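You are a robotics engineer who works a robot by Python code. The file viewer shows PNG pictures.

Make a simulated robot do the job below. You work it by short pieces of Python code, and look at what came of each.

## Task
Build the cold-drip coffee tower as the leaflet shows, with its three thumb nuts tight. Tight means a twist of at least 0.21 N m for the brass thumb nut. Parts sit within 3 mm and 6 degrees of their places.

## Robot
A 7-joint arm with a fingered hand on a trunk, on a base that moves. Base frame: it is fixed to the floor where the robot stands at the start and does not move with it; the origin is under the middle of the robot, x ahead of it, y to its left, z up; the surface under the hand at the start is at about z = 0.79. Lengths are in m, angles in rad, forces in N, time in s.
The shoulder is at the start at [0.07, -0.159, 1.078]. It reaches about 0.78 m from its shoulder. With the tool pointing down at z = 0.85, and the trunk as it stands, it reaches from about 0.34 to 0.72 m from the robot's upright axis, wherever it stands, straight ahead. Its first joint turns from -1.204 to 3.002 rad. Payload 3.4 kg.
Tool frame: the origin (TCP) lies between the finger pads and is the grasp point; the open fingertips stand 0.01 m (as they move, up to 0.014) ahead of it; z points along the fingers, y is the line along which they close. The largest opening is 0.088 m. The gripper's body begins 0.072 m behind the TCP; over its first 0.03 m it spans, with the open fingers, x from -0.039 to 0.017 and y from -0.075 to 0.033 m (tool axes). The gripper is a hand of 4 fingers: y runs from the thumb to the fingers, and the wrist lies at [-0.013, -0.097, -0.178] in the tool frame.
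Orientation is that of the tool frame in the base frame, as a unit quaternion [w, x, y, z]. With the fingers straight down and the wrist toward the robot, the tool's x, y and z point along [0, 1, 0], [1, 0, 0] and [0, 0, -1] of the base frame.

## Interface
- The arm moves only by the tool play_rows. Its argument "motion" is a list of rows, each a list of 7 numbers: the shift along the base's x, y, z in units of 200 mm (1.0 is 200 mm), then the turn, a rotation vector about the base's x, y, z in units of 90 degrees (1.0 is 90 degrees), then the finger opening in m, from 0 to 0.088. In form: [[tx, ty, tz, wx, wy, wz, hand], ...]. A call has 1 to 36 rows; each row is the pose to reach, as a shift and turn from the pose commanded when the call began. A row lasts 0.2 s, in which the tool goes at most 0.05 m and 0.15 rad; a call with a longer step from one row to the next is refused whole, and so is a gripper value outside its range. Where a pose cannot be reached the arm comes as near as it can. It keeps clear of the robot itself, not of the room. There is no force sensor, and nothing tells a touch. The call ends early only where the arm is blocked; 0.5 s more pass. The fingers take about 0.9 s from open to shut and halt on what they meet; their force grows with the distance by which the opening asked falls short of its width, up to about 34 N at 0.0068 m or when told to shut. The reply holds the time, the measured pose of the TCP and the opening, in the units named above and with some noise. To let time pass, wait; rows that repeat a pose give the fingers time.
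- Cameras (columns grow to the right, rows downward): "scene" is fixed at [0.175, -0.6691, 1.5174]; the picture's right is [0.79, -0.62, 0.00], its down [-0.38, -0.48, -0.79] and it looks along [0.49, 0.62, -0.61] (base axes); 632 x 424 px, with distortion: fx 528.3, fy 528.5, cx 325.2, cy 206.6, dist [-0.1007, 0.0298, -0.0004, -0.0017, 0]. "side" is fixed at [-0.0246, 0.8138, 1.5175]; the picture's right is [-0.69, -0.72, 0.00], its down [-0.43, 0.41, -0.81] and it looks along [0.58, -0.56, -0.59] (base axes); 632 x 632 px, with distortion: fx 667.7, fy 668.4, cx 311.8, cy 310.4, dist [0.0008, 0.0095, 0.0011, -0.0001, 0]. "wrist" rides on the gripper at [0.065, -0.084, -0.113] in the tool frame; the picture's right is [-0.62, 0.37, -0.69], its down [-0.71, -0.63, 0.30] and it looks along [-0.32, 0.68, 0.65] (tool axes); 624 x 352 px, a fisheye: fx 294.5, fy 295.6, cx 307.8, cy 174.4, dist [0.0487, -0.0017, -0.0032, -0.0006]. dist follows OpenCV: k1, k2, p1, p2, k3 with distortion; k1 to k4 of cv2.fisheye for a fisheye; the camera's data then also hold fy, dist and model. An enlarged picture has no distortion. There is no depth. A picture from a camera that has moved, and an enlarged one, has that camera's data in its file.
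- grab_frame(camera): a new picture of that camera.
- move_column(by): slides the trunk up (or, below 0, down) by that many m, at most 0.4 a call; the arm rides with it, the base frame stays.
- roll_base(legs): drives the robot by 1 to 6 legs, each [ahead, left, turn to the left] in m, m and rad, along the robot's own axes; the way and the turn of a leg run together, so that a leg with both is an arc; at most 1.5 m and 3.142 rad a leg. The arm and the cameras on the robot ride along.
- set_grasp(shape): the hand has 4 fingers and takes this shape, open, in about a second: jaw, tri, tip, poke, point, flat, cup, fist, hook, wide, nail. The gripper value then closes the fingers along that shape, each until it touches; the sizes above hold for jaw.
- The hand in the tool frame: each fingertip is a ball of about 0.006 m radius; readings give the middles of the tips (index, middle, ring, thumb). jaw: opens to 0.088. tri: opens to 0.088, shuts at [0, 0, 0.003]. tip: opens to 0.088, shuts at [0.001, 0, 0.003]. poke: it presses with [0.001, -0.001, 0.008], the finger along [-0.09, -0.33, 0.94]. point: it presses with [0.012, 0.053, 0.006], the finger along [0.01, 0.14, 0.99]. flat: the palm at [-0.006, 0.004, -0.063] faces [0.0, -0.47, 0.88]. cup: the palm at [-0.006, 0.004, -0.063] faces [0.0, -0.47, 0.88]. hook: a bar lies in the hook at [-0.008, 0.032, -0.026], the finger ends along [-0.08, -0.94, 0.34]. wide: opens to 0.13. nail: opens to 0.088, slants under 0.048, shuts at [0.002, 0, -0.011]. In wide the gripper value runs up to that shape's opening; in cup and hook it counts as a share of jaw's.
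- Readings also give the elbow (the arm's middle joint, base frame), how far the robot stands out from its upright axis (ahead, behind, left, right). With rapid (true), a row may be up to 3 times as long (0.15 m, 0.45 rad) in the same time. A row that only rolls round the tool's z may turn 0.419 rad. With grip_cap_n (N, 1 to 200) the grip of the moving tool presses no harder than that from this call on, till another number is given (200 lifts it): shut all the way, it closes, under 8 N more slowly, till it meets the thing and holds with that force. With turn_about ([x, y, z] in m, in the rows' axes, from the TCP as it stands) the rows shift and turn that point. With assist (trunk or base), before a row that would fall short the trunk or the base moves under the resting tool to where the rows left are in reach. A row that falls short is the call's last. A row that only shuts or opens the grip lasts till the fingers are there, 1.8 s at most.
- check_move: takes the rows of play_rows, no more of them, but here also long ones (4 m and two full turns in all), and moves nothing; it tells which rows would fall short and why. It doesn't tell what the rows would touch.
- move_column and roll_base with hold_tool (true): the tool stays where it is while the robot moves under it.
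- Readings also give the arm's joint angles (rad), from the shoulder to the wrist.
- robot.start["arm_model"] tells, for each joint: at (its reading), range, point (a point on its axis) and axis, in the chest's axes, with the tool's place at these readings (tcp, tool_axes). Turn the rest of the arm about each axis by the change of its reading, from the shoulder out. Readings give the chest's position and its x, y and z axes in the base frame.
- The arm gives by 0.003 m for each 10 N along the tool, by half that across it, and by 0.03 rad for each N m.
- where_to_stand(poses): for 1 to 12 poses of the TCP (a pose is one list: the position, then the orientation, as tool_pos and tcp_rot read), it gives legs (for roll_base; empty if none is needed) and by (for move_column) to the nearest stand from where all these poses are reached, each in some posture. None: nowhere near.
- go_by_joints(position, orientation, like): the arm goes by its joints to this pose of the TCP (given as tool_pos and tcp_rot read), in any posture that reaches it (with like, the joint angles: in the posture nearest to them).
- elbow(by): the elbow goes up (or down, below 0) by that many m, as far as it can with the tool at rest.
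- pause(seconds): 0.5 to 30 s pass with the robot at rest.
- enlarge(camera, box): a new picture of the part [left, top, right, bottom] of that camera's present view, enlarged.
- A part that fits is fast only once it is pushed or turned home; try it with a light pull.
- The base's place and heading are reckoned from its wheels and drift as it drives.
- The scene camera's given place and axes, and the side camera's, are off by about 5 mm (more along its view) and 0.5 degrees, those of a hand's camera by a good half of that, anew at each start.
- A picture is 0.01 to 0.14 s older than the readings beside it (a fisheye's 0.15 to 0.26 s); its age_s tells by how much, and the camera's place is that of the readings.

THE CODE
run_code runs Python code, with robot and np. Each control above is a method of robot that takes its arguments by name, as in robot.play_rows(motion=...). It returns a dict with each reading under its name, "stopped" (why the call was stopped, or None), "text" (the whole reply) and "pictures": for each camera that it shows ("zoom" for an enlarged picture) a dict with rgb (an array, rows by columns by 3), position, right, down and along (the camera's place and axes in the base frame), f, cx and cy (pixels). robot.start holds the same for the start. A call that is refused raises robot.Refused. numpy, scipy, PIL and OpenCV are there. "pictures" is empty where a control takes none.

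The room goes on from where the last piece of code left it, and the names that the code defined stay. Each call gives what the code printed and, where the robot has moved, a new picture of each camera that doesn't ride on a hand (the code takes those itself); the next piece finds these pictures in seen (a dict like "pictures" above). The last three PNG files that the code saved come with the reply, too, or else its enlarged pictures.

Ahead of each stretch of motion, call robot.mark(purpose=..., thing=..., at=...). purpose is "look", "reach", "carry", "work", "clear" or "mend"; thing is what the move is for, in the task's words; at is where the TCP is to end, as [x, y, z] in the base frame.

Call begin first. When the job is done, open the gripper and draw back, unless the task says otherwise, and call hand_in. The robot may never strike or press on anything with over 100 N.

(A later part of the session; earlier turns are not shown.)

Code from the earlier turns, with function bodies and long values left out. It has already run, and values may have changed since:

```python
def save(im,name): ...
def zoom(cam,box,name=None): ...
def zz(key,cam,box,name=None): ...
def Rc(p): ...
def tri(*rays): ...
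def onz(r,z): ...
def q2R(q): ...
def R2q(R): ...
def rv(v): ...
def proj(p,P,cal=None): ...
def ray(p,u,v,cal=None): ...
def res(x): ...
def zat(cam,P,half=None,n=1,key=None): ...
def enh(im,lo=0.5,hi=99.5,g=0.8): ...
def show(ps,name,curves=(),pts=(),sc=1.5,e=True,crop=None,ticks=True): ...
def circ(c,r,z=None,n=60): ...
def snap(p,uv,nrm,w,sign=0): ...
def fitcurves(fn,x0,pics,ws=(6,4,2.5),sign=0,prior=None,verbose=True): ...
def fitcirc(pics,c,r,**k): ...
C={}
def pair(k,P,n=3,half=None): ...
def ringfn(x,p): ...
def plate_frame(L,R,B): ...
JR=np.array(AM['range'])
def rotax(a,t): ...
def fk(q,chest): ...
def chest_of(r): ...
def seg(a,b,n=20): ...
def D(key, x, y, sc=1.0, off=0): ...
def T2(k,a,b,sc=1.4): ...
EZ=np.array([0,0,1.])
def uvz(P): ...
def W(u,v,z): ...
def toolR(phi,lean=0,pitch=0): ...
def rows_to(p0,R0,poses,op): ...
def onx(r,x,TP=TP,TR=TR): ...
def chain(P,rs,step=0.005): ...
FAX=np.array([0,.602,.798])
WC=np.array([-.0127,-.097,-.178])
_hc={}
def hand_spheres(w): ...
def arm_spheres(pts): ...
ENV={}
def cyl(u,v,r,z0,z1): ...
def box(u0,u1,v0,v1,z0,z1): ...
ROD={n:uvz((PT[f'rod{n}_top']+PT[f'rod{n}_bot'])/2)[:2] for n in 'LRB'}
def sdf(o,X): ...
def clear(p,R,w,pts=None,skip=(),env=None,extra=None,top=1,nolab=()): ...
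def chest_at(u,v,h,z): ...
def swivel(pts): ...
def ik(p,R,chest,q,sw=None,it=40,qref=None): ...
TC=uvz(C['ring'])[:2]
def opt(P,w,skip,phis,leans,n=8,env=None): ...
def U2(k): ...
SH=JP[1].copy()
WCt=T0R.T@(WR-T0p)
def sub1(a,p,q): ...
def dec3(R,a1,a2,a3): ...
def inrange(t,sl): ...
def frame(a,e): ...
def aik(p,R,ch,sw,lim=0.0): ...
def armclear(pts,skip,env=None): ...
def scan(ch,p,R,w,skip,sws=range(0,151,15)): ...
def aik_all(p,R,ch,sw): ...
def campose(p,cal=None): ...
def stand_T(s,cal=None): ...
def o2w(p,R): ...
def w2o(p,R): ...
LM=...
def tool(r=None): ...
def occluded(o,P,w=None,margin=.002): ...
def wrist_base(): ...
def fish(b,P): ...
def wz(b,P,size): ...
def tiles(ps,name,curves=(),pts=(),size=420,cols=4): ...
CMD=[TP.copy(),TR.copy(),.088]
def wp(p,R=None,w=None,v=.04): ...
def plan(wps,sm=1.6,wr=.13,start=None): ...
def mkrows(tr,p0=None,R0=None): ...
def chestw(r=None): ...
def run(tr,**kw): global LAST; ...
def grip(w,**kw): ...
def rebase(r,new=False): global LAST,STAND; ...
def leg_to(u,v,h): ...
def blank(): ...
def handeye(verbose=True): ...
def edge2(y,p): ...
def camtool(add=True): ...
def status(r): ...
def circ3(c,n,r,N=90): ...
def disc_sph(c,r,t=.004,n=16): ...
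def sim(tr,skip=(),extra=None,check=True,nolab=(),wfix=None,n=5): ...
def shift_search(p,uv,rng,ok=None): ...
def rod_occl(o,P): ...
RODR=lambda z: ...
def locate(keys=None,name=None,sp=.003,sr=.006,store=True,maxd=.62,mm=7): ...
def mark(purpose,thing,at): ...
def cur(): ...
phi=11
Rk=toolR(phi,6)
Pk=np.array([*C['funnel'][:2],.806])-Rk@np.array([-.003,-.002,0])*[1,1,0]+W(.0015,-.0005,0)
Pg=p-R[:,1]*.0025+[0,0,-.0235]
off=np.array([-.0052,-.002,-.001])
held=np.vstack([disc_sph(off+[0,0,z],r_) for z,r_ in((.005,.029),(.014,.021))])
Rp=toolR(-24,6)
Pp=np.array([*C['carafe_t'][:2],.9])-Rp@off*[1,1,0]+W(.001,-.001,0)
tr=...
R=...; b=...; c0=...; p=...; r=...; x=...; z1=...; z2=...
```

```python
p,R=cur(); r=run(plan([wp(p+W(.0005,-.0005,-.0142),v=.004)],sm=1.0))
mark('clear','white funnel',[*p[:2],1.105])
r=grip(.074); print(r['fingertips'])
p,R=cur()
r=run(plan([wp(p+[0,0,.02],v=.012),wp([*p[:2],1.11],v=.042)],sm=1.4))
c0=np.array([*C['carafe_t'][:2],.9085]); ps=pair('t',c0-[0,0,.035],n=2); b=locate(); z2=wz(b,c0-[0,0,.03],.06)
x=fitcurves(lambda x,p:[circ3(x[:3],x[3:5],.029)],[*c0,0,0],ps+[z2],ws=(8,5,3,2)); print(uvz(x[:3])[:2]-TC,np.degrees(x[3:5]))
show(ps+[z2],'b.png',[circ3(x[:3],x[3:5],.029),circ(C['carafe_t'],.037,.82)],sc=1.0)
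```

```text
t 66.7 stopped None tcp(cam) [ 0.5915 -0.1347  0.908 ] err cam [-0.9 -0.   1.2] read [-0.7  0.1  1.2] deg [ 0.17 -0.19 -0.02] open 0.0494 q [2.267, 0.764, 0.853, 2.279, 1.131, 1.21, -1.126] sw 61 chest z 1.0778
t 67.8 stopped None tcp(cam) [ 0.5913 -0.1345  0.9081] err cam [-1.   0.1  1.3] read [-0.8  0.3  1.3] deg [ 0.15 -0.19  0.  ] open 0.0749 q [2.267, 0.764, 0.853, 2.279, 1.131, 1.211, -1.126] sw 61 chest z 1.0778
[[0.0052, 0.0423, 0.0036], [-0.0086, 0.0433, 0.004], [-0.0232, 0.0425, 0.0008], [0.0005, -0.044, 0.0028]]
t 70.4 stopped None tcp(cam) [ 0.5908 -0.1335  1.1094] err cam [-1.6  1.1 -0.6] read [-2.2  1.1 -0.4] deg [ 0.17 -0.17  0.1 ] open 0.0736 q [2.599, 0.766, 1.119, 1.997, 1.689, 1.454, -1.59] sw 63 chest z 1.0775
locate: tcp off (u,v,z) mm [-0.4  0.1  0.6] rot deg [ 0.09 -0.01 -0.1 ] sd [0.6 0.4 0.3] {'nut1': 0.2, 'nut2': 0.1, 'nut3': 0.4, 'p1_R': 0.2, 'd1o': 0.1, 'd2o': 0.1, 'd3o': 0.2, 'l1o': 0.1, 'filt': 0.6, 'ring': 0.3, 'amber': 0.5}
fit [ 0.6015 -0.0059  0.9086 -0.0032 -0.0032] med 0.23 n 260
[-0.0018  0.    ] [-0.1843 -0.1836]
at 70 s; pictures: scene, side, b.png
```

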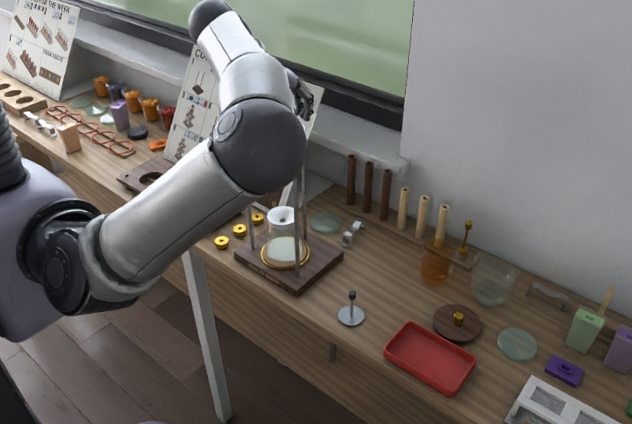

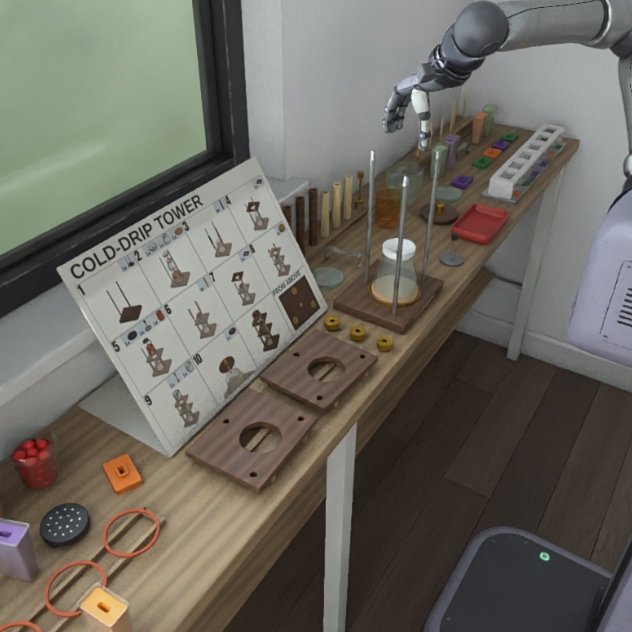

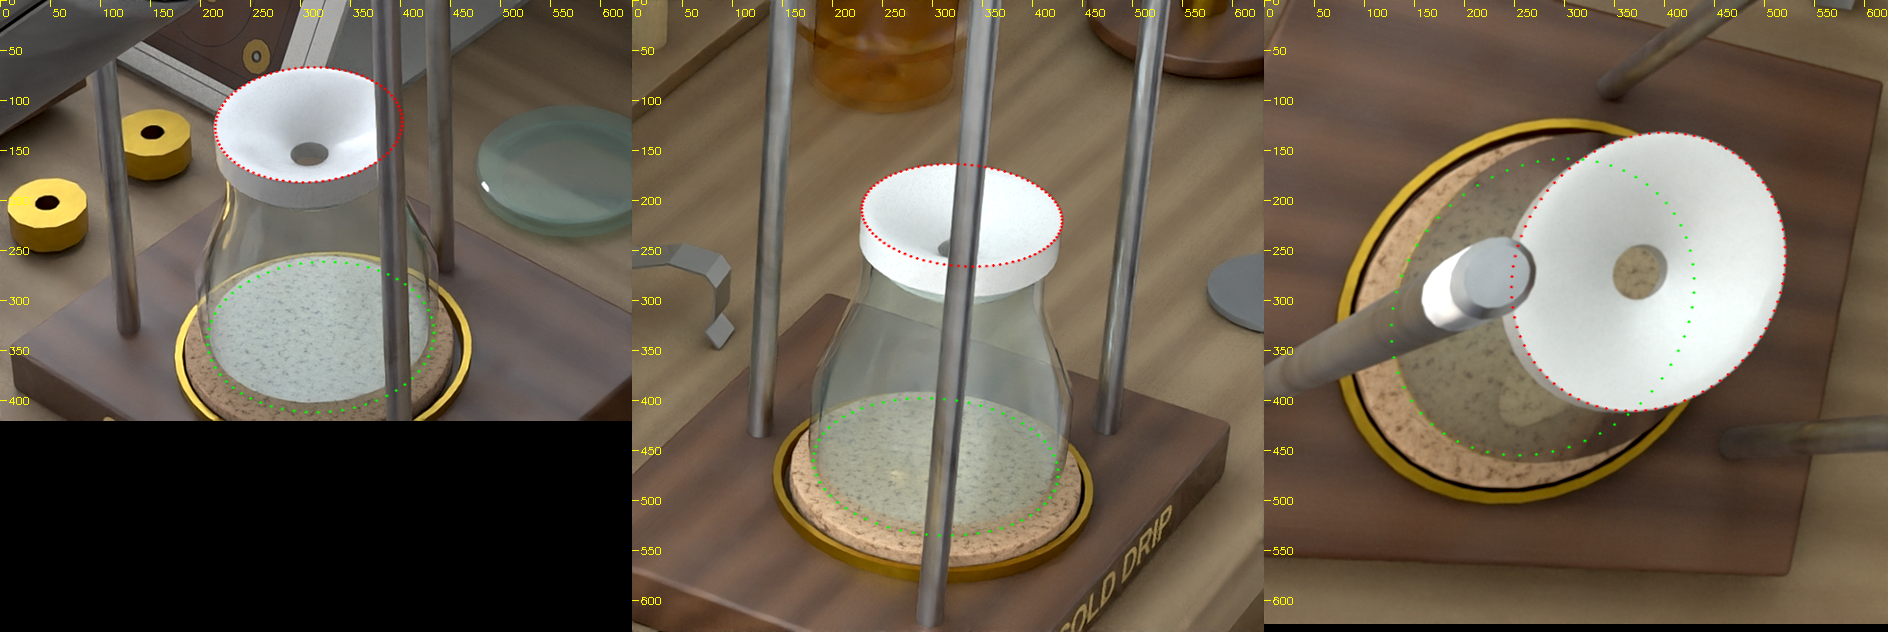

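```python
ENV['funnel']=cyl(*uvz(x[:3])[:2],.029,.89,.9086); LM['funnel']=np.r_[x[:3],.029]
mark('reach','dark tube',[*C['d3o'][:2],.913])
r=robot.set_grasp(shape='tri'); LAST=r; CMD[2]=.088; status(r); print(r['fingertips'],r['text'])
p,R=o2w(*camtool(False)); z1=zat('side',p+[0,0,.03],half=60); b=wrist_base(); z2=wz(b,p+[0,0,.02],.07)
show([z1,z2],'b.png',[],[p+R@np.array(t) for t in r['fingertips']],sc=1.4)
```

```text
t 71.3 stopped None tcp(cam) [ 0.5909 -0.133   1.1091] err cam [-1.5  1.6 -0.9] read [-1.5  2.  -1.9] deg [ 0.21 -0.17  0.03] open 0.0864 q [2.597, 0.764, 1.117, 1.995, 1.688, 1.452, -1.588] sw 63 chest z 1.0775
[[0.0065, 0.0497, 0.002], [-0.0076, 0.0503, 0.0046], [-0.021, -0.0062, -0.0425], [0.0005, -0.0498, 0.0007]] time: 71.3
tool_pos: [0.6052, 0.0017, 1.1092]
tcp_rot: [-0.035, 0.772, 0.633, 0.042]
opening: 0.0864
shape: tri
fingertips: [[0.0065, 0.0497, 0.002], [-0.0076, 0.0503, 0.0046], [-0.021, -0.0062, -0.0425], [0.0005, -0.0498, 0.0007]]
joint angles: [2.597, 0.764, 1.117, 1.995, 1.688, 1.452, -1.588]
elbow: [0.4004, -0.2835, 1.2577]
trunk travel left (down, up): [-0.7, 0.14]
robot x, y, heading: [0.1402, -0.0013, 0.221]
stands out: [0.512, 0.246, 0.263, 0.406]
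chest position: [0.1393, -0.0014, 1.0775]
chest axes: [[0.9759, 0.2182, -0.0004], [-0.2182, 0.9759, 0.0011], [0.0006, -0.001, 1.0]]
at 71 s; pictures: scene, side, b.png
```

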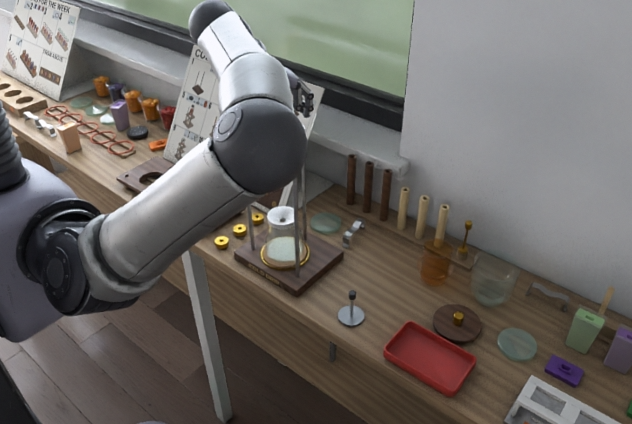

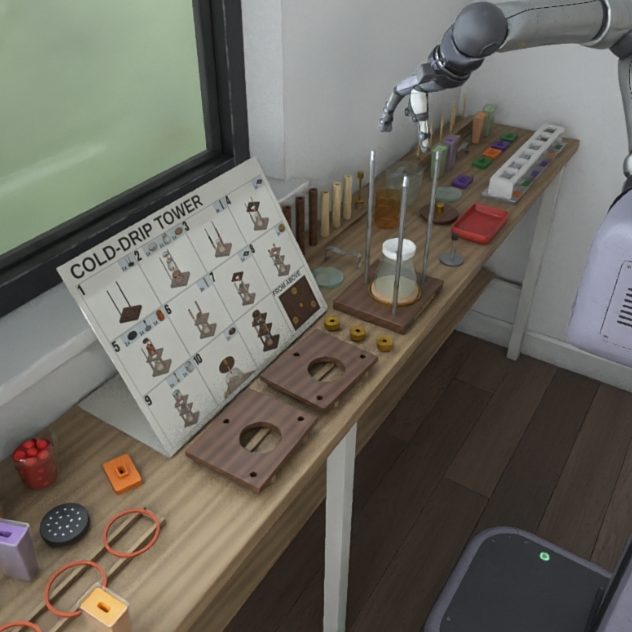

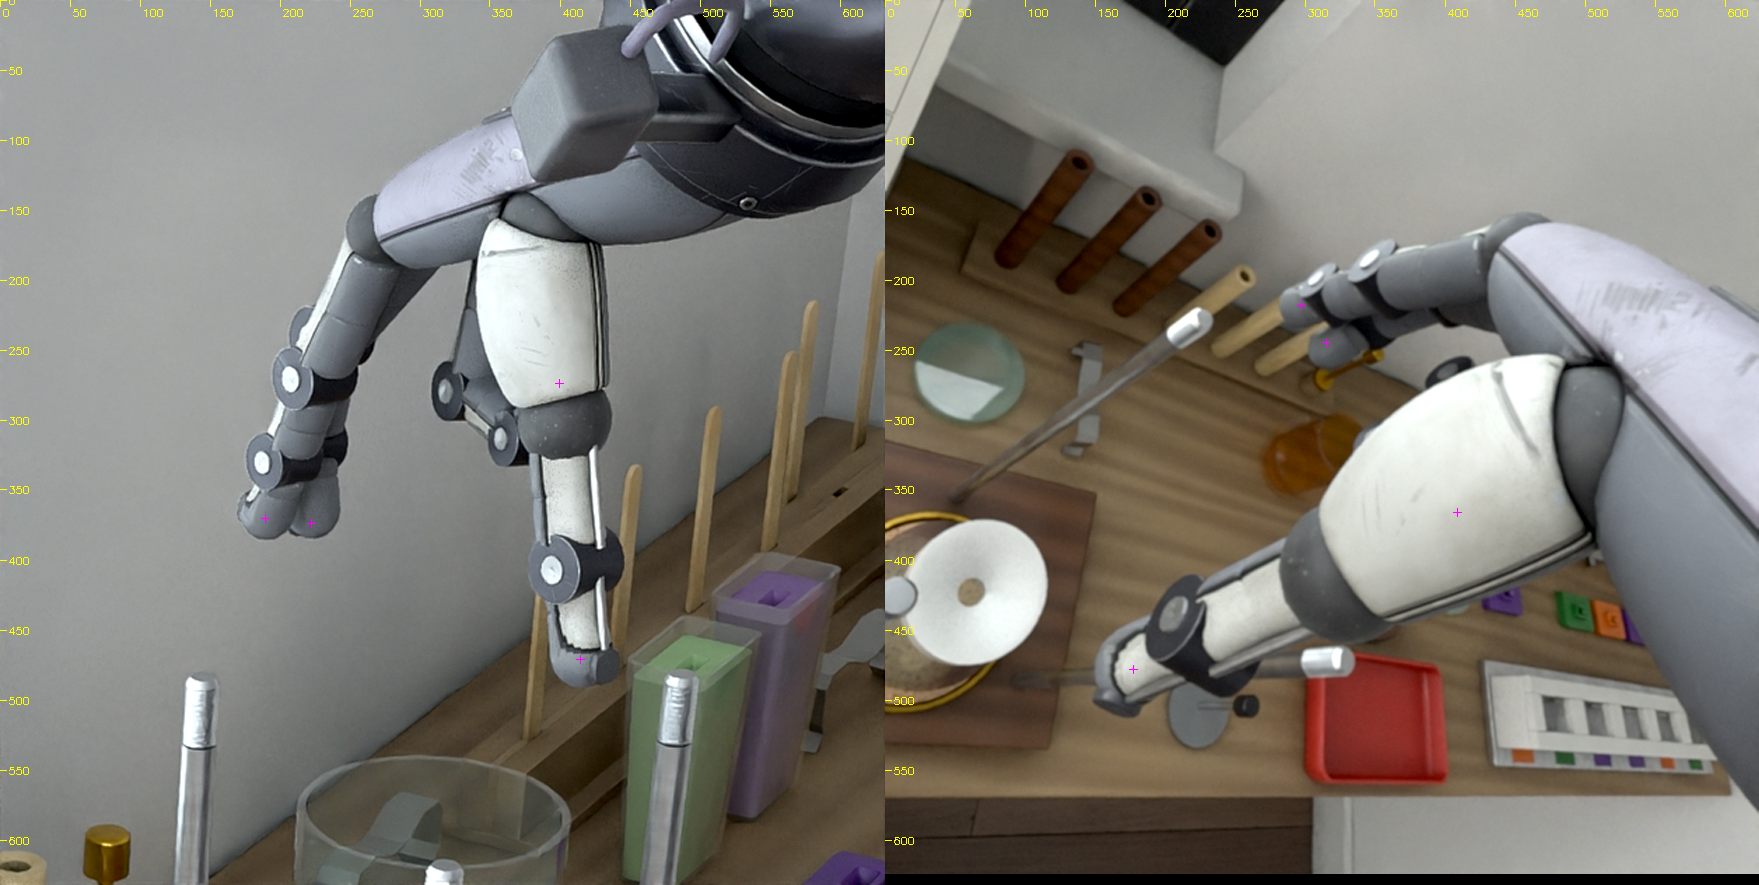

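```python
SHAPE='tri'
def hand_spheres(w):
    key=(round(w,3),SHAPE)
    if key in _hc: return _hc[key]
    S=[];lab=[]
    h=w/2+.006; bul=.009+.008*(1-min(w,.088)/.088)
    for nm,mcp,tx,tz in(('index',(.009,.018,-.066),.006,.003),('middle',(-.009,.026,-.064),-.008,.004),('ring',(-.028,.012,-.072),-.023,0)):
        m=np.array(mcp);t=np.array([tx,h,tz])
        if (nm=='ring' and SHAPE in('tri','tip','nail')): s=chain([m,(-.027,.022,-.043),(-.025,.006,-.033),(-.021,-.006,-.0425)],[.011,.0095,.0085,.0065])
        elif nm=='middle' and SHAPE in('tip','nail'): s=chain([m,(-.009,.034,-.033),(-.009,.014,-.024),(-.009,.0,-.036)],[.011,.0095,.0085,.0065])
        else: s=chain([m,m+(t-m)*.5+[0,bul*.7,0],m+(t-m)*.8+[0,bul*.4,0],t],[.011,.0095,.0085,.0065])
        S+=s;lab+=[nm]*len(s)
    b=np.array([.002,-.024,-.075]);t=np.array([0,-h,.002])
    s=chain([b,b+(t-b)*.42+[0,-.005,0],b+(t-b)*.76+[0,-.005,0],t],[.016,.012,.009,.0065]);S+=s;lab+=['thumb']*len(s)
    for x in(-.025,-.01,.005):
        s=chain([(x,.018,-.073),(x,-.015,-.087),(x,-.05,-.098)],[.013,.015,.016],.008);S+=s;lab+=['palm']*len(s)
    for d in(.065,.08):
        for a in np.linspace(0,2*np.pi,14,endpoint=False):
            S.append([*(WC+FAX*d+.029*(np.cos(a)*np.array([1,0,0])+np.sin(a)*np.array([0,.798,-.602]))),.011]);lab.append('flange')
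    for d,r_ in((.0,.045),(.02,.045),(.04,.043)): S.append([*(WC+FAX*d),r_]);lab.append('wrist')
    S.append([.07,-.094,-.124,.021]);lab.append('cam')
    s=chain([(.065,-.094,-.124),(.025,-.078,-.13)],[.01,.01]);S+=s;lab+=['bracket']*len(s)
    _hc[key]=(np.array(S),np.array(lab)); return _hc[key]
LEAN=-68
def tubepose(c,z,phi,lean=None):
    lean=LEAN if lean is None else lean
    R=toolR(phi,lean); a=np.radians(-lean); n=np.array([np.cos(a),0,-np.sin(a)])
    return np.array([c[0],c[1],z])-R@(n*-.003+np.array([0,-.001,0])),R
ch=chestw()
for k,sk in(('d3',('d3',)),('d2',('d3','d2')),('d1',('d1','d2','d3'))):
    for phi in(95,105,115):
        p,R=tubepose(C[k+'o'],.905,phi); print(k,phi,clear(p,R,.032,skip=sk,top=3),scan(ch,p,R,.03,sk))
for n,phis in(('B',(115,125,135)),('R',(110,125,140)),('L',(100,110,120))):
    for phi in phis:
        for z in(.916,1.19):
            p,R=tubepose(W(*ROD[n],0),z,phi); print(n,phi,z,clear(p,R,.03,top=3),scan(ch,p,R,.03,()),round(np.linalg.norm(p+R@WCt-ch[0]-ch[1]@SH),3))
blank()
```

```text
d3 95 [(0.0033, 'd2', 'middle'), (0.0089, 'l1', 'thumb'), (0.0109, 'sill', 'middle')]  49  71  88  99  99   -  99  99  99   -   - 
d3 105 [(0.0065, 'l1', 'thumb'), (0.0068, 'd2', 'middle'), (0.0082, 'sill', 'thumb')]  61  83  99  99  99   -  99  99  99   -   - 
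d3 115 [(-0.0005, 'amber', 'cam'), (0.0046, 'l1', 'thumb'), (0.0047, 'sill', 'thumb')]  60  79  98  99   -   -  99  99  99   -   - 
d2 95 [(0.0034, 'd1', 'middle'), (0.0109, 'sill', 'middle'), (0.0489, 'wall2', 'middle')]  17  37  54  66  71   -  73  71  66   -   - 
d2 105 [(0.0068, 'd1', 'middle'), (0.0082, 'sill', 'thumb'), (0.0454, 'l1', 'thumb')]  32  53  71  84  92   -  95  92  87   -   - 
d2 115 [(0.0047, 'sill', 'thumb'), (0.009, 'd1', 'middle'), (0.0257, 'amber', 'cam')]  37  58  77  92   -   -  99  99  97   -   - 
d1 95 [(0.0108, 'sill', 'middle'), (0.0373, 'rodB', 'wrist'), (0.0468, 'clip', 'cam')] -11   4  20  33  39   -  41  38  33   -   - 
d1 105 [(0.0082, 'sill', 'thumb'), (0.0462, 'wall2', 'thumb'), (0.0546, 'leaf', 'middle')]   4  22  39  52  60   -  63  60  54   -   - 
d1 115 [(0.0047, 'sill', 'thumb'), (0.0427, 'wall2', 'thumb'), (0.0591, 'leaf', 'middle')]  13  32  49  64  73   -  78  75  68   -   - 
B 115 0.916 [(-0.0018, 'rodR', 'flange'), (0.0, 'funnel', 'index'), (0.0095, 'carafe2', 'index')]  46  47  47  47  47   -  47  47   -   -   -  0.36
B 115 1.19 [(0.1053, 'rodB', 'index'), (0.1063, 'rodR', 'cam'), (0.1271, 'rodL', 'index')]   -   -   -   -   -   -  99  99  99   -   -  0.4
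B 125 0.916 [(-0.0013, 'funnel', 'index'), (0.0083, 'carafe2', 'index'), (0.009, 'rodR', 'palm')]  51  63  63  63  63   -  63  63   -   -   -  0.391
B 125 1.19 [(0.1053, 'rodB', 'index'), (0.1177, 'rodR', 'cam'), (0.1282, 'rodL', 'index')]  99   -   -   -   -   -   -  99  99   -   -  0.428
B 135 0.916 [(-0.0019, 'funnel', 'index'), (0.0072, 'carafe2', 'index'), (0.0095, 'rodB', 'thumb')]  54  72  80  80   -   -  80  80   -   -   -  0.424
B 135 1.19 [(0.1053, 'rodB', 'index'), (0.1268, 'rodR', 'index'), (0.1291, 'rodL', 'index')]  99  99  99  99  99   -   -  99  99   -   -  0.458
R 110 0.916 [(0.0095, 'rodR', 'thumb'), (0.0184, 'funnel', 'middle'), (0.0243, 'carafe2', 'index')]  99  99  99   -   -   -  99  99  99  99   -  0.289
R 110 1.19 [(0.1053, 'rodR', 'index'), (0.1404, 'rodL', 'index'), (0.1451, 'rodB', 'index')]   -   -   -   -   -   -   -   -   -   -   -  0.337
R 125 0.916 [(0.0095, 'rodR', 'thumb'), (0.0228, 'funnel', 'middle'), (0.0296, 'carafe2', 'index')]  99  99  99  99   -   -  99  99   -   -   -  0.337
R 125 1.19 [(0.1053, 'rodR', 'index'), (0.1429, 'rodL', 'index'), (0.1491, 'rodB', 'index')]   -   -   -   -   -   -   -  99   -   -   -  0.379
R 140 0.916 [(0.0095, 'rodR', 'thumb'), (0.028, 'funnel', 'middle'), (0.0349, 'carafe2', 'middle')]  99  99  99  99   -   -   -   -   -   -   -  0.384
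R 140 1.19 [(0.1053, 'rodR', 'index'), (0.1462, 'rodL', 'index'), (0.1482, 'rodB', 'thumb')]   -   -   -   -   -   -   -   -  99   -   -  0.421
L 100 0.916 [(0.0095, 'rodL', 'thumb'), (0.014, 'funnel', 'thumb'), (0.0207, 'carafe2', 'thumb')]   -   -   -   -   -   -   -   -   -   -   -  0.224
L 100 1.19 [(0.1053, 'rodL', 'index'), (0.1363, 'rodR', 'cam'), (0.1424, 'rodB', 'thumb')]   -   -   -   -   -  99  99  99   -   -   -  0.283
L 110 0.916 [(0.0095, 'rodL', 'thumb'), (0.0124, 'funnel', 'thumb'), (0.0197, 'carafe2', 'thumb')]  74  74  74  74  74  74  74   -   -   -   -  0.248
L 110 1.19 [(0.1053, 'rodL', 'index'), (0.1206, 'rodR', 'cam'), (0.1407, 'rodB', 'thumb')]   -   -   -   -   -  99  99  99   -   -   -  0.302
L 120 0.916 [(0.0095, 'rodL', 'thumb'), (0.0101, 'funnel', 'thumb'), (0.0187, 'carafe2', 'thumb')]  54  54  54  54  54   -  54   -   -   -   -  0.276
L 120 1.19 [(0.1053, 'rodL', 'index'), (0.1068, 'rodR', 'cam'), (0.1393, 'rodB', 'thumb')]   -   -   -   -   -   -  99  99   -   -   -  0.326
at 71 s; pictures: none, as the robot has not moved
```

```python
def tube_sph(R,L,top=.012):
    up=R.T@EZ; a=np.radians(-LEAN); c=np.array([np.cos(a),0,-np.sin(a)])*-.003+np.array([0,-.001,0])
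    return np.array([[*(c+up*t),.009] for t in np.linspace(top-.009,top-L+.009,14)])
def back(R,d):
    v=-R[:,2].copy(); v[2]=0; return v/np.linalg.norm(v)*d
ASSIGN=[('d3','B',130),('d2','L',112),('d1','R',115)]
PHP=103
def seq():
    out=[];prev=None
    for k,n,phi in ASSIGN:
        pk,Rk=tubepose(C[k+'o'],.912,PHP); ph,Rh=tubepose(W(*ROD[n],0),1.194,phi); pd,_=tubepose(W(*ROD[n],0),.924,phi)
        pre=pk+back(Rk,.045)+[0,0,.02]
        if prev is not None:
            out.append(('to '+k,plan([wp(prev[0]+back(prev[1],.035)+[0,0,.01],v=.015),wp(W(.70,-.27,.96),toolR(110,LEAN)),wp(pre,Rk),wp(pk,v=.012)],start=prev),None))
        else: out.append(('to '+k,plan([wp(pk,v=.012)],start=(pre,Rk)),None))
        out.append(('carry '+k,plan([wp(pk+[0,0,.06],v=.015),wp(pk+back(Rk,.04)+[0,0,.2]),wp(ph+[0,0,.02]+W(.04,-.03,0),Rh),wp(ph,v=.02)],start=(pk,Rk)),None))
        out.append(('down '+n,plan([wp(pd,v=.025)],start=(ph,Rh)),None)); prev=(pd,Rh)
    return out
def simq(q,ch,segs,verbose=False):
    mm=9;ac=9;emax=0;jump=0;log=[]
    for name,tr,_ in segs:
        m1=9;a1=9
        for p,R,w in tr:
            q2,e,pts=ik(p,R,ch,q,it=10); jump=max(jump,abs(q2-q).max()); q=q2; emax=max(emax,e)
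            m=np.minimum(q-JR[:,0],JR[:,1]-q)
            if m.min()<m1: m1=m.min(); j=m.argmin()+1
            a1=min(a1,armclear(pts,())[0])
        mm=min(mm,m1);ac=min(ac,a1)
        if verbose: print('   ',name,np.round(q,2),'sw',round(swivel(pts)),'margin',round(m1,2),'j',j,'arm',round(a1,3))
    return round(mm,2),round(ac,3),round(emax,4),round(jump,2)
segs=seq(); cp,cR=chestw()
for dz in(.0,.07,.13):
    ch=(cp+[0,0,dz],cR)
    for sw in(20,50,80,100,115):
        for q,m in aik(segs[0][1][0][0],segs[0][1][0][1],ch,sw,0.02):
            if q[1]<1.6: print(dz,sw,np.round(q,2),simq(q,ch,segs))
blank()
```

```text
0.0 20 [ 2.2   0.53  0.05  1.41  1.29 -0.93  2.63] (np.float64(0.0), np.float64(-0.019), np.float64(0.1634), np.float64(0.19))
0.0 20 [ 2.2   0.53  0.05  1.41 -1.85  0.93 -0.52] (np.float64(0.0), np.float64(-0.019), np.float64(0.1974), np.float64(0.35))
0.0 50 [ 2.07  0.86  0.53  1.41  0.7  -0.65  2.88] (np.float64(0.0), np.float64(-0.019), np.float64(0.1634), np.float64(0.2))
0.0 50 [ 2.07  0.86  0.53  1.41 -2.44  0.65 -0.26] (np.float64(0.0), np.float64(0.053), np.float64(0.3538), np.float64(0.56))
0.0 80 [ 1.58  1.07  1.33  1.41 -0.18 -0.56 -2.83] (np.float64(0.0), np.float64(0.055), np.float64(0.0122), np.float64(0.33))
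0.0 100 [ 1.11  1.05  2.01  1.41 -0.74 -0.66 -2.49] (np.float64(0.0), np.float64(0.055), np.float64(0.0125), np.float64(0.44))
0.0 100 [1.11 1.05 2.01 1.41 2.4  0.66 0.66] (np.float64(0.0), np.float64(0.055), np.float64(0.0123), np.float64(0.44))
0.0 115 [ 0.86  0.94  2.42  1.41 -1.06 -0.79 -2.33] (np.float64(0.0), np.float64(0.054), np.float64(0.0126), np.float64(0.46))
0.0 115 [0.86 0.94 2.42 1.41 2.08 0.79 0.81] (np.float64(0.0), np.float64(0.054), np.float64(0.0124), np.float64(0.46))
0.07 20 [ 1.99  0.55  0.13  1.32  1.33 -0.94  2.51] (np.float64(0.0), np.float64(-0.007), np.float64(0.1506), np.float64(0.29))
0.07 20 [ 1.99  0.55  0.13  1.32 -1.81  0.94 -0.63] (np.float64(0.0), np.float64(-0.007), np.float64(0.1944), np.float64(0.32))
0.07 50 [ 1.82  0.85  0.65  1.32  0.76 -0.67  2.72] (np.float64(0.0), np.float64(-0.007), np.float64(0.1566), np.float64(0.29))
0.07 50 [ 1.82  0.85  0.65  1.32 -2.39  0.67 -0.42] (np.float64(0.0), np.float64(0.054), np.float64(0.2147), np.float64(0.48))
0.07 100 [ 0.95  0.98  2.05  1.32 -0.65 -0.64 -2.7 ] (np.float64(0.0), np.float64(0.053), np.float64(0.1807), np.float64(0.57))
0.07 100 [0.95 0.98 2.05 1.32 2.49 0.64 0.44] (np.float64(0.0), np.float64(0.053), np.float64(0.0765), np.float64(0.57))
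0.07 115 [ 0.74  0.87  2.43  1.32 -0.99 -0.76 -2.54] (np.float64(0.0), np.float64(0.049), np.float64(0.0568), np.float64(0.59))
0.07 115 [0.74 0.87 2.43 1.32 2.15 0.76 0.61] (np.float64(0.0), np.float64(0.049), np.float64(0.0405), np.float64(0.59))
0.13 20 [ 1.77  0.55  0.22  1.18  1.34 -0.96  2.45] (np.float64(0.0), np.float64(0.036), np.float64(0.1137), np.float64(0.32))
0.13 20 [ 1.77  0.55  0.22  1.18 -1.8   0.96 -0.69] (np.float64(0.0), np.float64(0.036), np.float64(0.1138), np.float64(0.33))
0.13 50 [ 1.59  0.81  0.77  1.18  0.77 -0.72  2.64] (np.float64(0.0), np.float64(0.051), np.float64(0.0927), np.float64(0.33))
0.13 50 [ 1.59  0.81  0.77  1.18 -2.37  0.72 -0.5 ] (np.float64(0.0), np.float64(0.05), np.float64(0.1291), np.float64(0.41))
0.13 100 [ 0.86  0.89  2.06  1.18 -0.55 -0.66 -2.91] (np.float64(0.0), np.float64(0.05), np.float64(0.1291), np.float64(0.41))
0.13 100 [0.86 0.89 2.06 1.18 2.59 0.66 0.23] (np.float64(0.0), np.float64(0.05), np.float64(0.0833), np.float64(0.34))
0.13 115 [ 0.68  0.8   2.41  1.18 -0.9  -0.76 -2.75] (np.float64(0.0), np.float64(0.049), np.float64(0.1291), np.float64(0.41))
0.13 115 [0.68 0.8  2.41 1.18 2.24 0.76 0.4 ] (np.float64(0.0), np.float64(0.049), np.float64(0.0833), np.float64(0.35))
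at 71 s; pictures: none, as the robot has not moved
```

```python
import time
def ikfree(p,R,ch,q):
    for k in range(6):
        pp,RR,pts,axs=fk(q,ch); E=R@RR.T
        e=np.r_[p-pp,0.1*np.array([E[2,1]-E[1,2],E[0,2]-E[2,0],E[1,0]-E[0,1]])]
        if e@e<1e-7: break
        J=np.vstack([np.cross(axs,pp-pts).T,0.2*axs.T]); q=q+J.T@np.linalg.solve(J@J.T+1e-4*np.eye(6),e)
    return q,np.sqrt(e@e),pts
def simq(q,ch,segs,verbose=False,arm=True):
    mm=9;ac=9;emax=0;jump=0;w_=None
    for name,tr,_ in segs:
        m1=9;a1=9
        for i,(p,R,w) in enumerate(tr):
            q2,e,pts=ikfree(p,R,ch,q); jump=max(jump,abs(q2-q).max()); q=q2; emax=max(emax,e)
            m=np.minimum(q-JR[:,0],JR[:,1]-q)
            if m.min()<m1: m1=m.min(); j=int(m.argmin()+1)
            if arm and i==len(tr)-1: a1=min(a1,armclear(pts,())[0])
        if m1<mm: mm=m1; w_=(name,j)
        ac=min(ac,a1)
        if verbose: print('   ',name,np.round(q,2),'sw',round(swivel(pts)),'margin',round(m1,2),'j',j,'arm',round(a1,3),'elbow',uvz(pts[3]))
    return round(float(mm),2),w_,round(float(ac),3),round(float(emax),4),round(float(jump),2)
t0=time.time()
for du,dv,dz in((0,0,-.15),(0,0,-.08),(0,0,0),(-.03,0,-.08),(-.03,0,0),(-.03,0,.13),(-.03,-.08,0),(-.03,-.08,.13),(-.03,-.08,-.1)):
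    ch=(cp+W(du,dv,dz),cR)
    for sw in(10,90,105,120):
        for q,m in aik(segs[0][1][0][0],segs[0][1][0][1],ch,sw,0.05):
            if q[1]<1.6 and q[5]>0: print(du,dv,dz,sw,np.round(q,2),simq(q,ch,segs))
print(time.time()-t0); blank()
```

```text
0 0 -0.15 10 [ 2.52  0.33 -0.16  1.4  -1.85  1.06 -0.17] (-0.47, ('down L', 1), -0.008, 0.0003, 0.26)
0 0 -0.15 90 [1.84 1.07 1.45 1.4  2.59 0.72 0.85] (0.01, ('to d1', 4), 0.058, 0.0003, 0.27)
0 0 -0.15 105 [1.5  1.05 1.95 1.4  2.26 0.83 1.02] (0.01, ('to d1', 4), 0.061, 0.0003, 0.26)
0 0 -0.15 120 [1.23 0.95 2.37 1.4  1.99 0.97 1.13] (-0.07, ('to d2', 3), 0.052, 0.0003, 0.26)
0 0 -0.08 10 [ 2.39  0.37 -0.13  1.44 -1.77  1.04 -0.36] (-0.47, ('down L', 1), 0.0, 0.0003, 0.18)
0 0 -0.08 90 [1.61 1.1  1.55 1.44 2.6  0.65 0.71] (-0.16, ('to d1', 5), 0.06, 0.0003, 0.25)
0 0 -0.08 105 [1.25 1.06 2.06 1.44 2.25 0.76 0.91] (-0.05, ('to d1', 4), 0.061, 0.0003, 0.25)
0 0 -0.08 120 [1.   0.94 2.47 1.44 1.97 0.9  1.02] (-0.15, ('to d2', 3), 0.057, 0.0002, 0.26)
0 0 0 10 [ 2.2   0.41 -0.08  1.41 -1.7   1.04 -0.54] (-0.44, ('carry d2', 1), 0.014, 0.0002, 0.17)
0 0 0 90 [1.34 1.08 1.68 1.41 2.67 0.59 0.5 ] (-0.38, ('to d1', 5), 0.06, 0.0007, 0.42)
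0 0 0 105 [1.01 1.02 2.16 1.41 2.29 0.7  0.72] (-0.02, ('to d1', 4), 0.06, 0.0003, 0.46)
-0.03 0 -0.08 10 [ 2.29  0.37 -0.08  1.26 -1.81  1.04 -0.27] (-0.37, ('down L', 1), -0.005, 0.0002, 0.19)
-0.03 0 -0.08 90 [1.61 0.98 1.56 1.26 2.64 0.7  0.65] (-0.11, ('to d1', 5), 0.052, 0.0003, 0.24)
-0.03 0 -0.08 105 [1.33 0.95 1.99 1.26 2.3  0.8  0.83] (0.06, ('to d1', 4), 0.053, 0.0003, 0.23)
-0.03 0 -0.08 120 [1.12 0.86 2.37 1.26 2.02 0.92 0.94] (0.02, ('to d2', 3), 0.049, 0.0002, 0.21)
-0.03 0 0 10 [ 2.1   0.4  -0.03  1.23 -1.74  1.03 -0.43] (-0.33, ('carry d2', 1), 0.003, 0.0002, 0.18)
-0.03 0 0 90 [1.38 0.96 1.65 1.23 2.71 0.66 0.46] (-0.03, ('to d1', 5), 0.052, 0.0003, 0.28)
-0.03 0 0 105 [1.13 0.92 2.07 1.23 2.35 0.74 0.64] (0.09, ('to d1', 4), 0.051, 0.0003, 0.34)
-0.03 0 0 120 [0.94 0.82 2.42 1.23 2.05 0.86 0.76] (0.01, ('to d2', 3), 0.046, 0.0003, 0.31)
-0.03 0 0.13 10 [ 1.69  0.42  0.12  0.96 -1.7   1.05 -0.57] (-0.09, ('carry d1', 1), 0.006, 0.0003, 0.18)
-0.03 0 0.13 105 [0.92 0.76 2.09 0.96 2.53 0.76 0.23] (-0.19, ('down R', 5), 0.025, 0.0003, 0.23)
-0.03 0 0.13 120 [0.79 0.68 2.41 0.96 2.21 0.84 0.35] (-0.16, ('down R', 5), 0.024, 0.0003, 0.19)
-0.03 -0.08 0 10 [ 2.14  0.26  0.04  1.37 -1.57  0.91 -0.54] (-0.31, ('carry d2', 1), 0.009, 0.0002, 0.16)
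-0.03 -0.08 0 90 [1.4  0.88 1.61 1.37 2.57 0.45 0.63] (-0.33, ('carry d1', 1), 0.047, 0.0003, 0.32)
-0.03 -0.08 0 105 [1.15 0.84 2.   1.37 2.16 0.57 0.87] (-0.36, ('carry d1', 7), 0.052, 0.0003, 0.64)
-0.03 -0.08 0 120 [0.95 0.74 2.34 1.37 1.86 0.71 0.98] (0.07, ('to d2', 3), 0.063, 0.0003, 0.43)
-0.03 -0.08 0.13 10 [ 1.75  0.27  0.12  1.13 -1.5   0.95 -0.7 ] (-0.03, ('carry d1', 1), 0.016, 0.0003, 0.15)
-0.03 -0.08 0.13 105 [0.94 0.7  2.   1.13 2.46 0.54 0.35] (-0.09, ('carry d1', 1), 0.028, 0.0003, 0.21)
-0.03 -0.08 0.13 120 [0.79 0.62 2.32 1.13 2.1  0.64 0.51] (-0.4, ('carry d1', 7), 0.052, 0.0003, 0.26)
-0.03 -0.08 -0.1 10 [ 2.37  0.24  0.01  1.39 -1.7   0.9  -0.29] (-0.37, ('down L', 1), 0.004, 0.0003, 0.16)
-0.03 -0.08 -0.1 90 [1.65 0.89 1.55 1.39 2.44 0.54 0.92] (-0.61, ('carry d1', 7), 0.042, 0.0003, 0.58)
-0.03 -0.08 -0.1 105 [1.39 0.86 1.95 1.39 2.09 0.67 1.11] (0.05, ('to d1', 4), 0.067, 0.0003, 0.38)
-0.03 -0.08 -0.1 120 [1.18 0.77 2.3  1.39 1.82 0.82 1.2 ] (0.05, ('to d2', 3), 0.064, 0.0002, 0.25)
1.5895941257476807
at 71 s; pictures: none, as the robot has not moved
```

```python
ASSIGN=[('d3','B',130),('d2','R',120),('d1','L',115)]
segs=seq(); ch=chestw()
for sw in(95,100,105,110):
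    for q,m in aik(segs[0][1][0][0],segs[0][1][0][1],ch,sw,0.02):
        if q[1]<1.6 and q[5]>0: print(sw,np.round(q,2),simq(q,ch,segs,verbose=(sw==105)))
def jpath(qa,qb,ch,w=.088,n=25,extra=None):
    out=[]
    for t in np.linspace(0,1,n):
        p,R,pts,_=fk(qa+(qb-qa)*t,ch); out.append((clear(p,R,w,pts,extra=extra),np.round(uvz(p),3)))
    return out
qa=np.array(LAST['joint angles'])
for P in(W(.74,-.26,1.08),W(.74,-.28,1.12),W(.72,-.30,1.15)):
    Rr=toolR(PHP,LEAN)
    for sw in(110,):
        qb=[q for q,m in aik(P,Rr,ch,sw) if q[1]<1.6 and q[5]>0][0]; o=jpath(qa,qb,ch); print(uvz(P),np.round(qb,2),min(o,key=lambda x:x[0][0]))
        for x in o[::3]: print('    ',x)
blank()
```

```text
95 [1.22 1.07 1.85 1.41 2.53 0.62 0.58] (-0.09, ('to d1', 5), 0.06, 0.0003, 0.21)
100 [1.11 1.05 2.01 1.41 2.4  0.66 0.66] (0.06, ('to d1', 5), 0.06, 0.0003, 0.16)
    to d3 [1.06 0.84 2.15 1.16 2.27 0.76 0.63] sw 110 margin 0.41 j 3 arm 0.121 elbow [ 0.3911 -0.3835  0.9906]
    carry d3 [1.57 1.   2.22 1.57 2.4  1.23 1.15] sw 118 margin 0.34 j 3 arm 0.165 elbow [ 0.3734 -0.4155  1.0939]
    down B [0.92 1.17 2.13 1.77 2.5  0.89 0.5 ] sw 99 margin 0.34 j 3 arm 0.072 elbow [ 0.3181 -0.4395  1.0087]
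    to d2 [1.11 0.81 2.05 1.25 2.25 0.63 0.72] sw 107 margin 0.27 j 5 arm 0.089 elbow [ 0.399  -0.3771  0.994 ]
    carry d2 [1.62 1.47 2.21 1.96 2.55 1.1  1.24] sw 113 margin 0.31 j 5 arm 0.227 elbow [ 0.2543 -0.4673  1.0954]
    down R [1.22 1.68 1.64 2.16 2.84 0.68 0.21] sw 81 margin 0.02 j 5 arm 0.14 elbow [ 0.2026 -0.4723  1.0786]
    to d1 [1.33 0.79 1.66 1.3  2.52 0.43 0.63] sw 92 margin -0.0 j 5 arm 0.06 elbow [ 0.4155 -0.371   1.0282]
    carry d1 [2.32 1.25 1.49 2.18 2.29 0.68 1.66] sw 95 margin 0.34 j 4 arm 0.182 elbow [ 0.2895 -0.4483  1.1522]
    down L [1.67 1.4  1.16 2.41 2.12 0.12 1.02] sw 83 margin 0.06 j 4 arm 0.065 elbow [ 0.2795 -0.4622  1.0722]
105 [1.01 1.02 2.16 1.41 2.29 0.7  0.72] (-0.0, ('to d1', 5), 0.06, 0.0003, 0.14)
110 [0.93 0.98 2.29 1.41 2.18 0.74 0.77] (-0.07, ('to d1', 5), 0.059, 0.0003, 0.14)
[ 0.74 -0.26  1.08] [1.29 1.17 2.2  1.51 2.22 0.91 1.04] ((0.005, 'rodB', 'middle'), array([ 0.687, -0.112,  1.125]))
     ((0.0292, 'rodB', 'index'), array([ 0.59 , -0.132,  1.11 ]))
     ((0.0101, 'rodB', 'middle'), array([ 0.605, -0.099,  1.107]))
     ((0.0122, 'rodB', 'middle'), array([ 0.623, -0.081,  1.113]))
     ((0.0115, 'rodB', 'middle'), array([ 0.645, -0.079,  1.121]))
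     ((0.0067, 'rodB', 'middle'), array([ 0.67 , -0.094,  1.126]))
     ((0.0055, 'rodB', 'middle'), array([ 0.695, -0.123,  1.124]))
     ((0.0185, 'rodB', 'middle'), array([ 0.717, -0.163,  1.114]))
     ((0.0491, 'rodB', 'middle'), array([ 0.732, -0.21 ,  1.098]))
     ((0.0921, 'rodB', 'index'), array([ 0.74, -0.26,  1.08]))
[ 0.74 -0.28  1.12] [1.51 1.17 2.06 1.41 2.29 1.   1.03] ((0.0129, 'rodB', 'middle'), array([ 0.619, -0.095,  1.12 ]))
     ((0.0292, 'rodB', 'index'), array([ 0.59 , -0.132,  1.11 ]))
     ((0.0158, 'rodB', 'middle'), array([ 0.606, -0.106,  1.114]))
     ((0.0136, 'rodB', 'middle'), array([ 0.626, -0.093,  1.124]))
     ((0.017, 'rodB', 'middle'), array([ 0.649, -0.095,  1.136]))
     ((0.0204, 'rodB', 'middle'), array([ 0.674, -0.113,  1.145]))
     ((0.0295, 'rodB', 'middle'), array([ 0.698, -0.144,  1.148]))
     ((0.0488, 'rodB', 'middle'), array([ 0.719, -0.184,  1.143]))
     ((0.0794, 'rodB', 'index'), array([ 0.733, -0.231,  1.133]))
     ((0.1174, 'wall', 'thumb'), array([ 0.74, -0.28,  1.12]))
[ 0.72 -0.3   1.15] [1.65 1.22 1.96 1.4  2.35 1.06 1.04] ((0.0169, 'rodB', 'middle'), array([ 0.624, -0.102,  1.13 ]))
     ((0.0292, 'rodB', 'index'), array([ 0.59 , -0.132,  1.11 ]))
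     ((0.0196, 'rodB', 'middle'), array([ 0.605, -0.111,  1.117]))
     ((0.0169, 'rodB', 'middle'), array([ 0.624, -0.102,  1.13 ]))
     ((0.0201, 'rodB', 'middle'), array([ 0.646, -0.109,  1.145]))
     ((0.0285, 'rodB', 'middle'), array([ 0.669, -0.13 ,  1.156]))
     ((0.0428, 'rodB', 'middle'), array([ 0.69 , -0.163,  1.162]))
     ((0.0662, 'rodB', 'middle'), array([ 0.707, -0.205,  1.162]))
     ((0.0979, 'rodB', 'index'), array([ 0.717, -0.251,  1.157]))
     ((0.1374, 'wall', 'thumb'), array([ 0.72, -0.3 ,  1.15]))
at 71 s; pictures: none, as the robot has not moved
```

```python
tr=plan([wp(W(.61,-.17,1.16),toolR(-20,-4),.032,v=.035),wp(W(.66,-.27,1.18),toolR(-20,-20),v=.04)],sm=1.6)
if sim(tr):
    r=run(tr); print(r['fingertips'])
    qa=np.array(LAST['joint angles']); ch=chestw(); PJ=W(.745,-.26,1.07); Rr=toolR(PHP,LEAN)
    qb=[q for q,m in aik(PJ,Rr,ch,111) if q[1]<1.6 and q[5]>0][0]; o=jpath(qa,qb,ch,w=.032); print(np.round(qb,2),min(o,key=lambda x:x[0][0]))
    for x in o[::4]: print('    ',x)
    pk,Rk=tubepose(C['d3o'],.912,PHP); pre=pk+back(Rk,.045)+[0,0,.02]
    print(simq(qb,ch,[('pre',plan([wp(pre)],start=(PJ,Rr)),None)]+segs[:3],verbose=True))
blank()
```

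```text
7 rows; hand [(0.0428, 'rodB', 'index', 0), (0.0607, 'rodL', 'thumb', 0), (0.0696, 'rodR', 'middle', 0), (0.1733, 'wall', 'index', 6), (0.1973, 'funnel', 'middle', 0)] arm (0.187, 'rodL', 0) q [ 2.56  0.64  1.    1.43  1.58  1.64 -2.38] sw 65 e 0.0 limit margin 0.36 (1, 2)
check: every row is in reach
t 73.3 stopped None tcp(cam) [ 0.6592 -0.2684  1.1769] err cam [-0.8  1.6 -3.1] read [ 1.4  1.9 -1. ] deg [ 0.18 -0.13  0.16] open 0.0335 q [2.569, 0.646, 1.002, 1.442, 1.583, 1.634, -2.37] sw 64 chest z 1.0775
[[0.0068, 0.0218, 0.0034], [-0.0072, 0.022, 0.0033], [-0.0212, -0.0066, -0.0466], [0.0001, -0.0236, 0.0018]]
[1.24 1.15 2.25 1.5  2.2  0.91 1.03] ((0.0472, 'rodB', 'ring'), array([ 0.741, -0.165,  1.098]))
     ((0.1369, 'rodR', 'thumb'), array([ 0.659, -0.267,  1.18 ]))
     ((0.0718, 'rodB', 'thumb'), array([ 0.689, -0.202,  1.129]))
     ((0.0596, 'rodB', 'thumb'), array([ 0.71 , -0.159,  1.108]))
     ((0.0513, 'rodB', 'ring'), array([ 0.729, -0.15 ,  1.102]))
     ((0.0487, 'rodB', 'ring'), array([ 0.745, -0.173,  1.096]))
     ((0.0701, 'rodB', 'middle'), array([ 0.751, -0.214,  1.083]))
     ((0.103, 'rodB', 'middle'), array([ 0.745, -0.26 ,  1.07 ]))
    pre [0.98 1.02 2.21 1.43 2.25 0.71 0.74] sw 107 margin 0.32 j 3 arm 0.126 elbow [ 0.3516 -0.4176  0.9972]
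    to d3 [1.04 0.83 2.2  1.16 2.23 0.78 0.65] sw 112 margin 0.35 j 3 arm 0.121 elbow [ 0.3909 -0.3817  0.9859]
    carry d3 [1.54 0.99 2.28 1.57 2.37 1.24 1.17] sw 120 margin 0.29 j 3 arm 0.163 elbow [ 0.3767 -0.4134  1.0889]
    down B [0.87 1.16 2.2  1.77 2.46 0.9  0.52] sw 101 margin 0.29 j 3 arm 0.072 elbow [ 0.3173 -0.4381  1.0024]
(0.29, ('down B', 3), 0.072, 0.0002, 0.12)
at 73 s; pictures: scene, side
```

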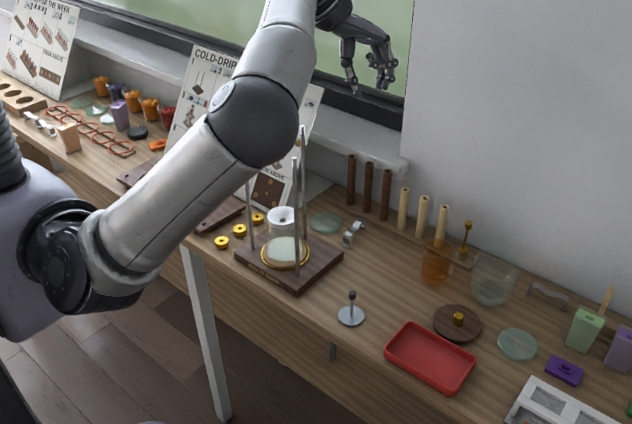

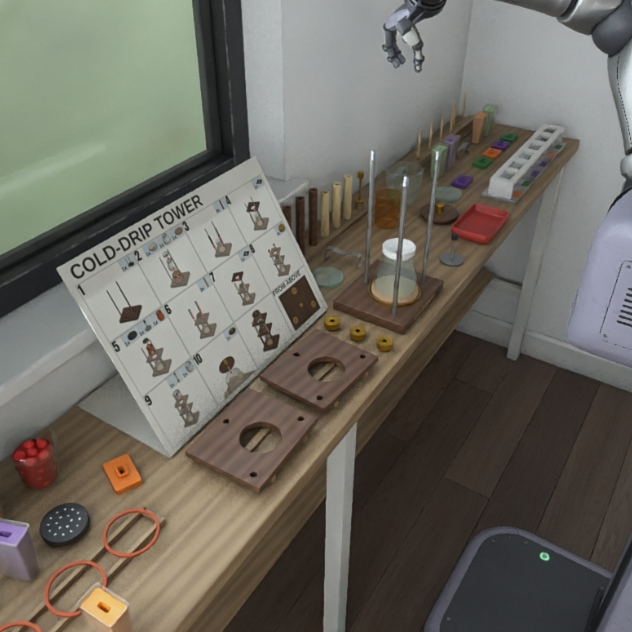

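```python
def gojoints(P,R,q):
    global LAST
    po,Ro=w2o(P,R); r=robot.go_by_joints(position=[float(x) for x in po],orientation=[float(x) for x in R2q(Ro)],like=[float(x) for x in q]); LAST=r; CMD[0],CMD[1]=po,Ro; status(r); return r
PJ=W(.745,-.275,1.085)
qb=[q for q,m in aik(PJ,Rr,ch,112) if q[1]<1.6 and q[5]>0][0]; o=jpath(qa,qb,ch,w=.032); print(np.round(qb,2),min(o,key=lambda x:x[0][0]))
r=gojoints(PJ,Rr,qb); print(r['text'])
b=locate(name='a.png')
```

```text
[1.3  1.15 2.23 1.44 2.22 0.97 1.01] ((0.058, 'rodB', 'ring'), array([ 0.738, -0.169,  1.11 ]))
t 77.4 stopped None tcp(cam) [ 0.7433 -0.2742  1.0834] err cam [-1.7  0.8 -1.6] read [ 0.3 -0.7 -1.2] deg [-0.06  0.09 -0.  ] open 0.0336 q [1.471, 1.189, 1.998, 1.454, 2.334, 0.915, 0.974] sw 106 chest z 1.0741
time: 77.4
tool_pos: [0.7875, -0.1036, 1.0849]
tcp_rot: [0.545, -0.184, 0.808, 0.124]
opening: 0.0336
shape: tri
fingertips: [[0.0068, 0.0218, 0.0034], [-0.0072, 0.022, 0.0033], [-0.0205, -0.0044, -0.0468], [0.0001, -0.0236, 0.0018]]
joint angles: [1.471, 1.189, 1.998, 1.454, 2.334, 0.915, 0.974]
elbow: [0.4233, -0.3562, 1.0707]
trunk travel left (down, up): [-0.7, 0.14]
robot x, y, heading: [0.1402, -0.0013, 0.221]
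stands out: [0.628, 0.246, 0.263, 0.475]
chest position: [0.1414, -0.0019, 1.0741]
chest axes: [[0.9759, 0.2182, -0.0005], [-0.2182, 0.9759, 0.0017], [0.0009, -0.0016, 1.0]]
locate: tcp off (u,v,z) mm [3.4 1.6 2.8] rot deg [-0.07 -0.08 -0.26] sd [1.5 0.5 1.3] {'d1o': 0.0, 'd2o': 0.1, 'd3o': 0.3, 'l1o': 0.5, 'l2o': 3.9}
at 77 s; pictures: scene, side, a.png
```

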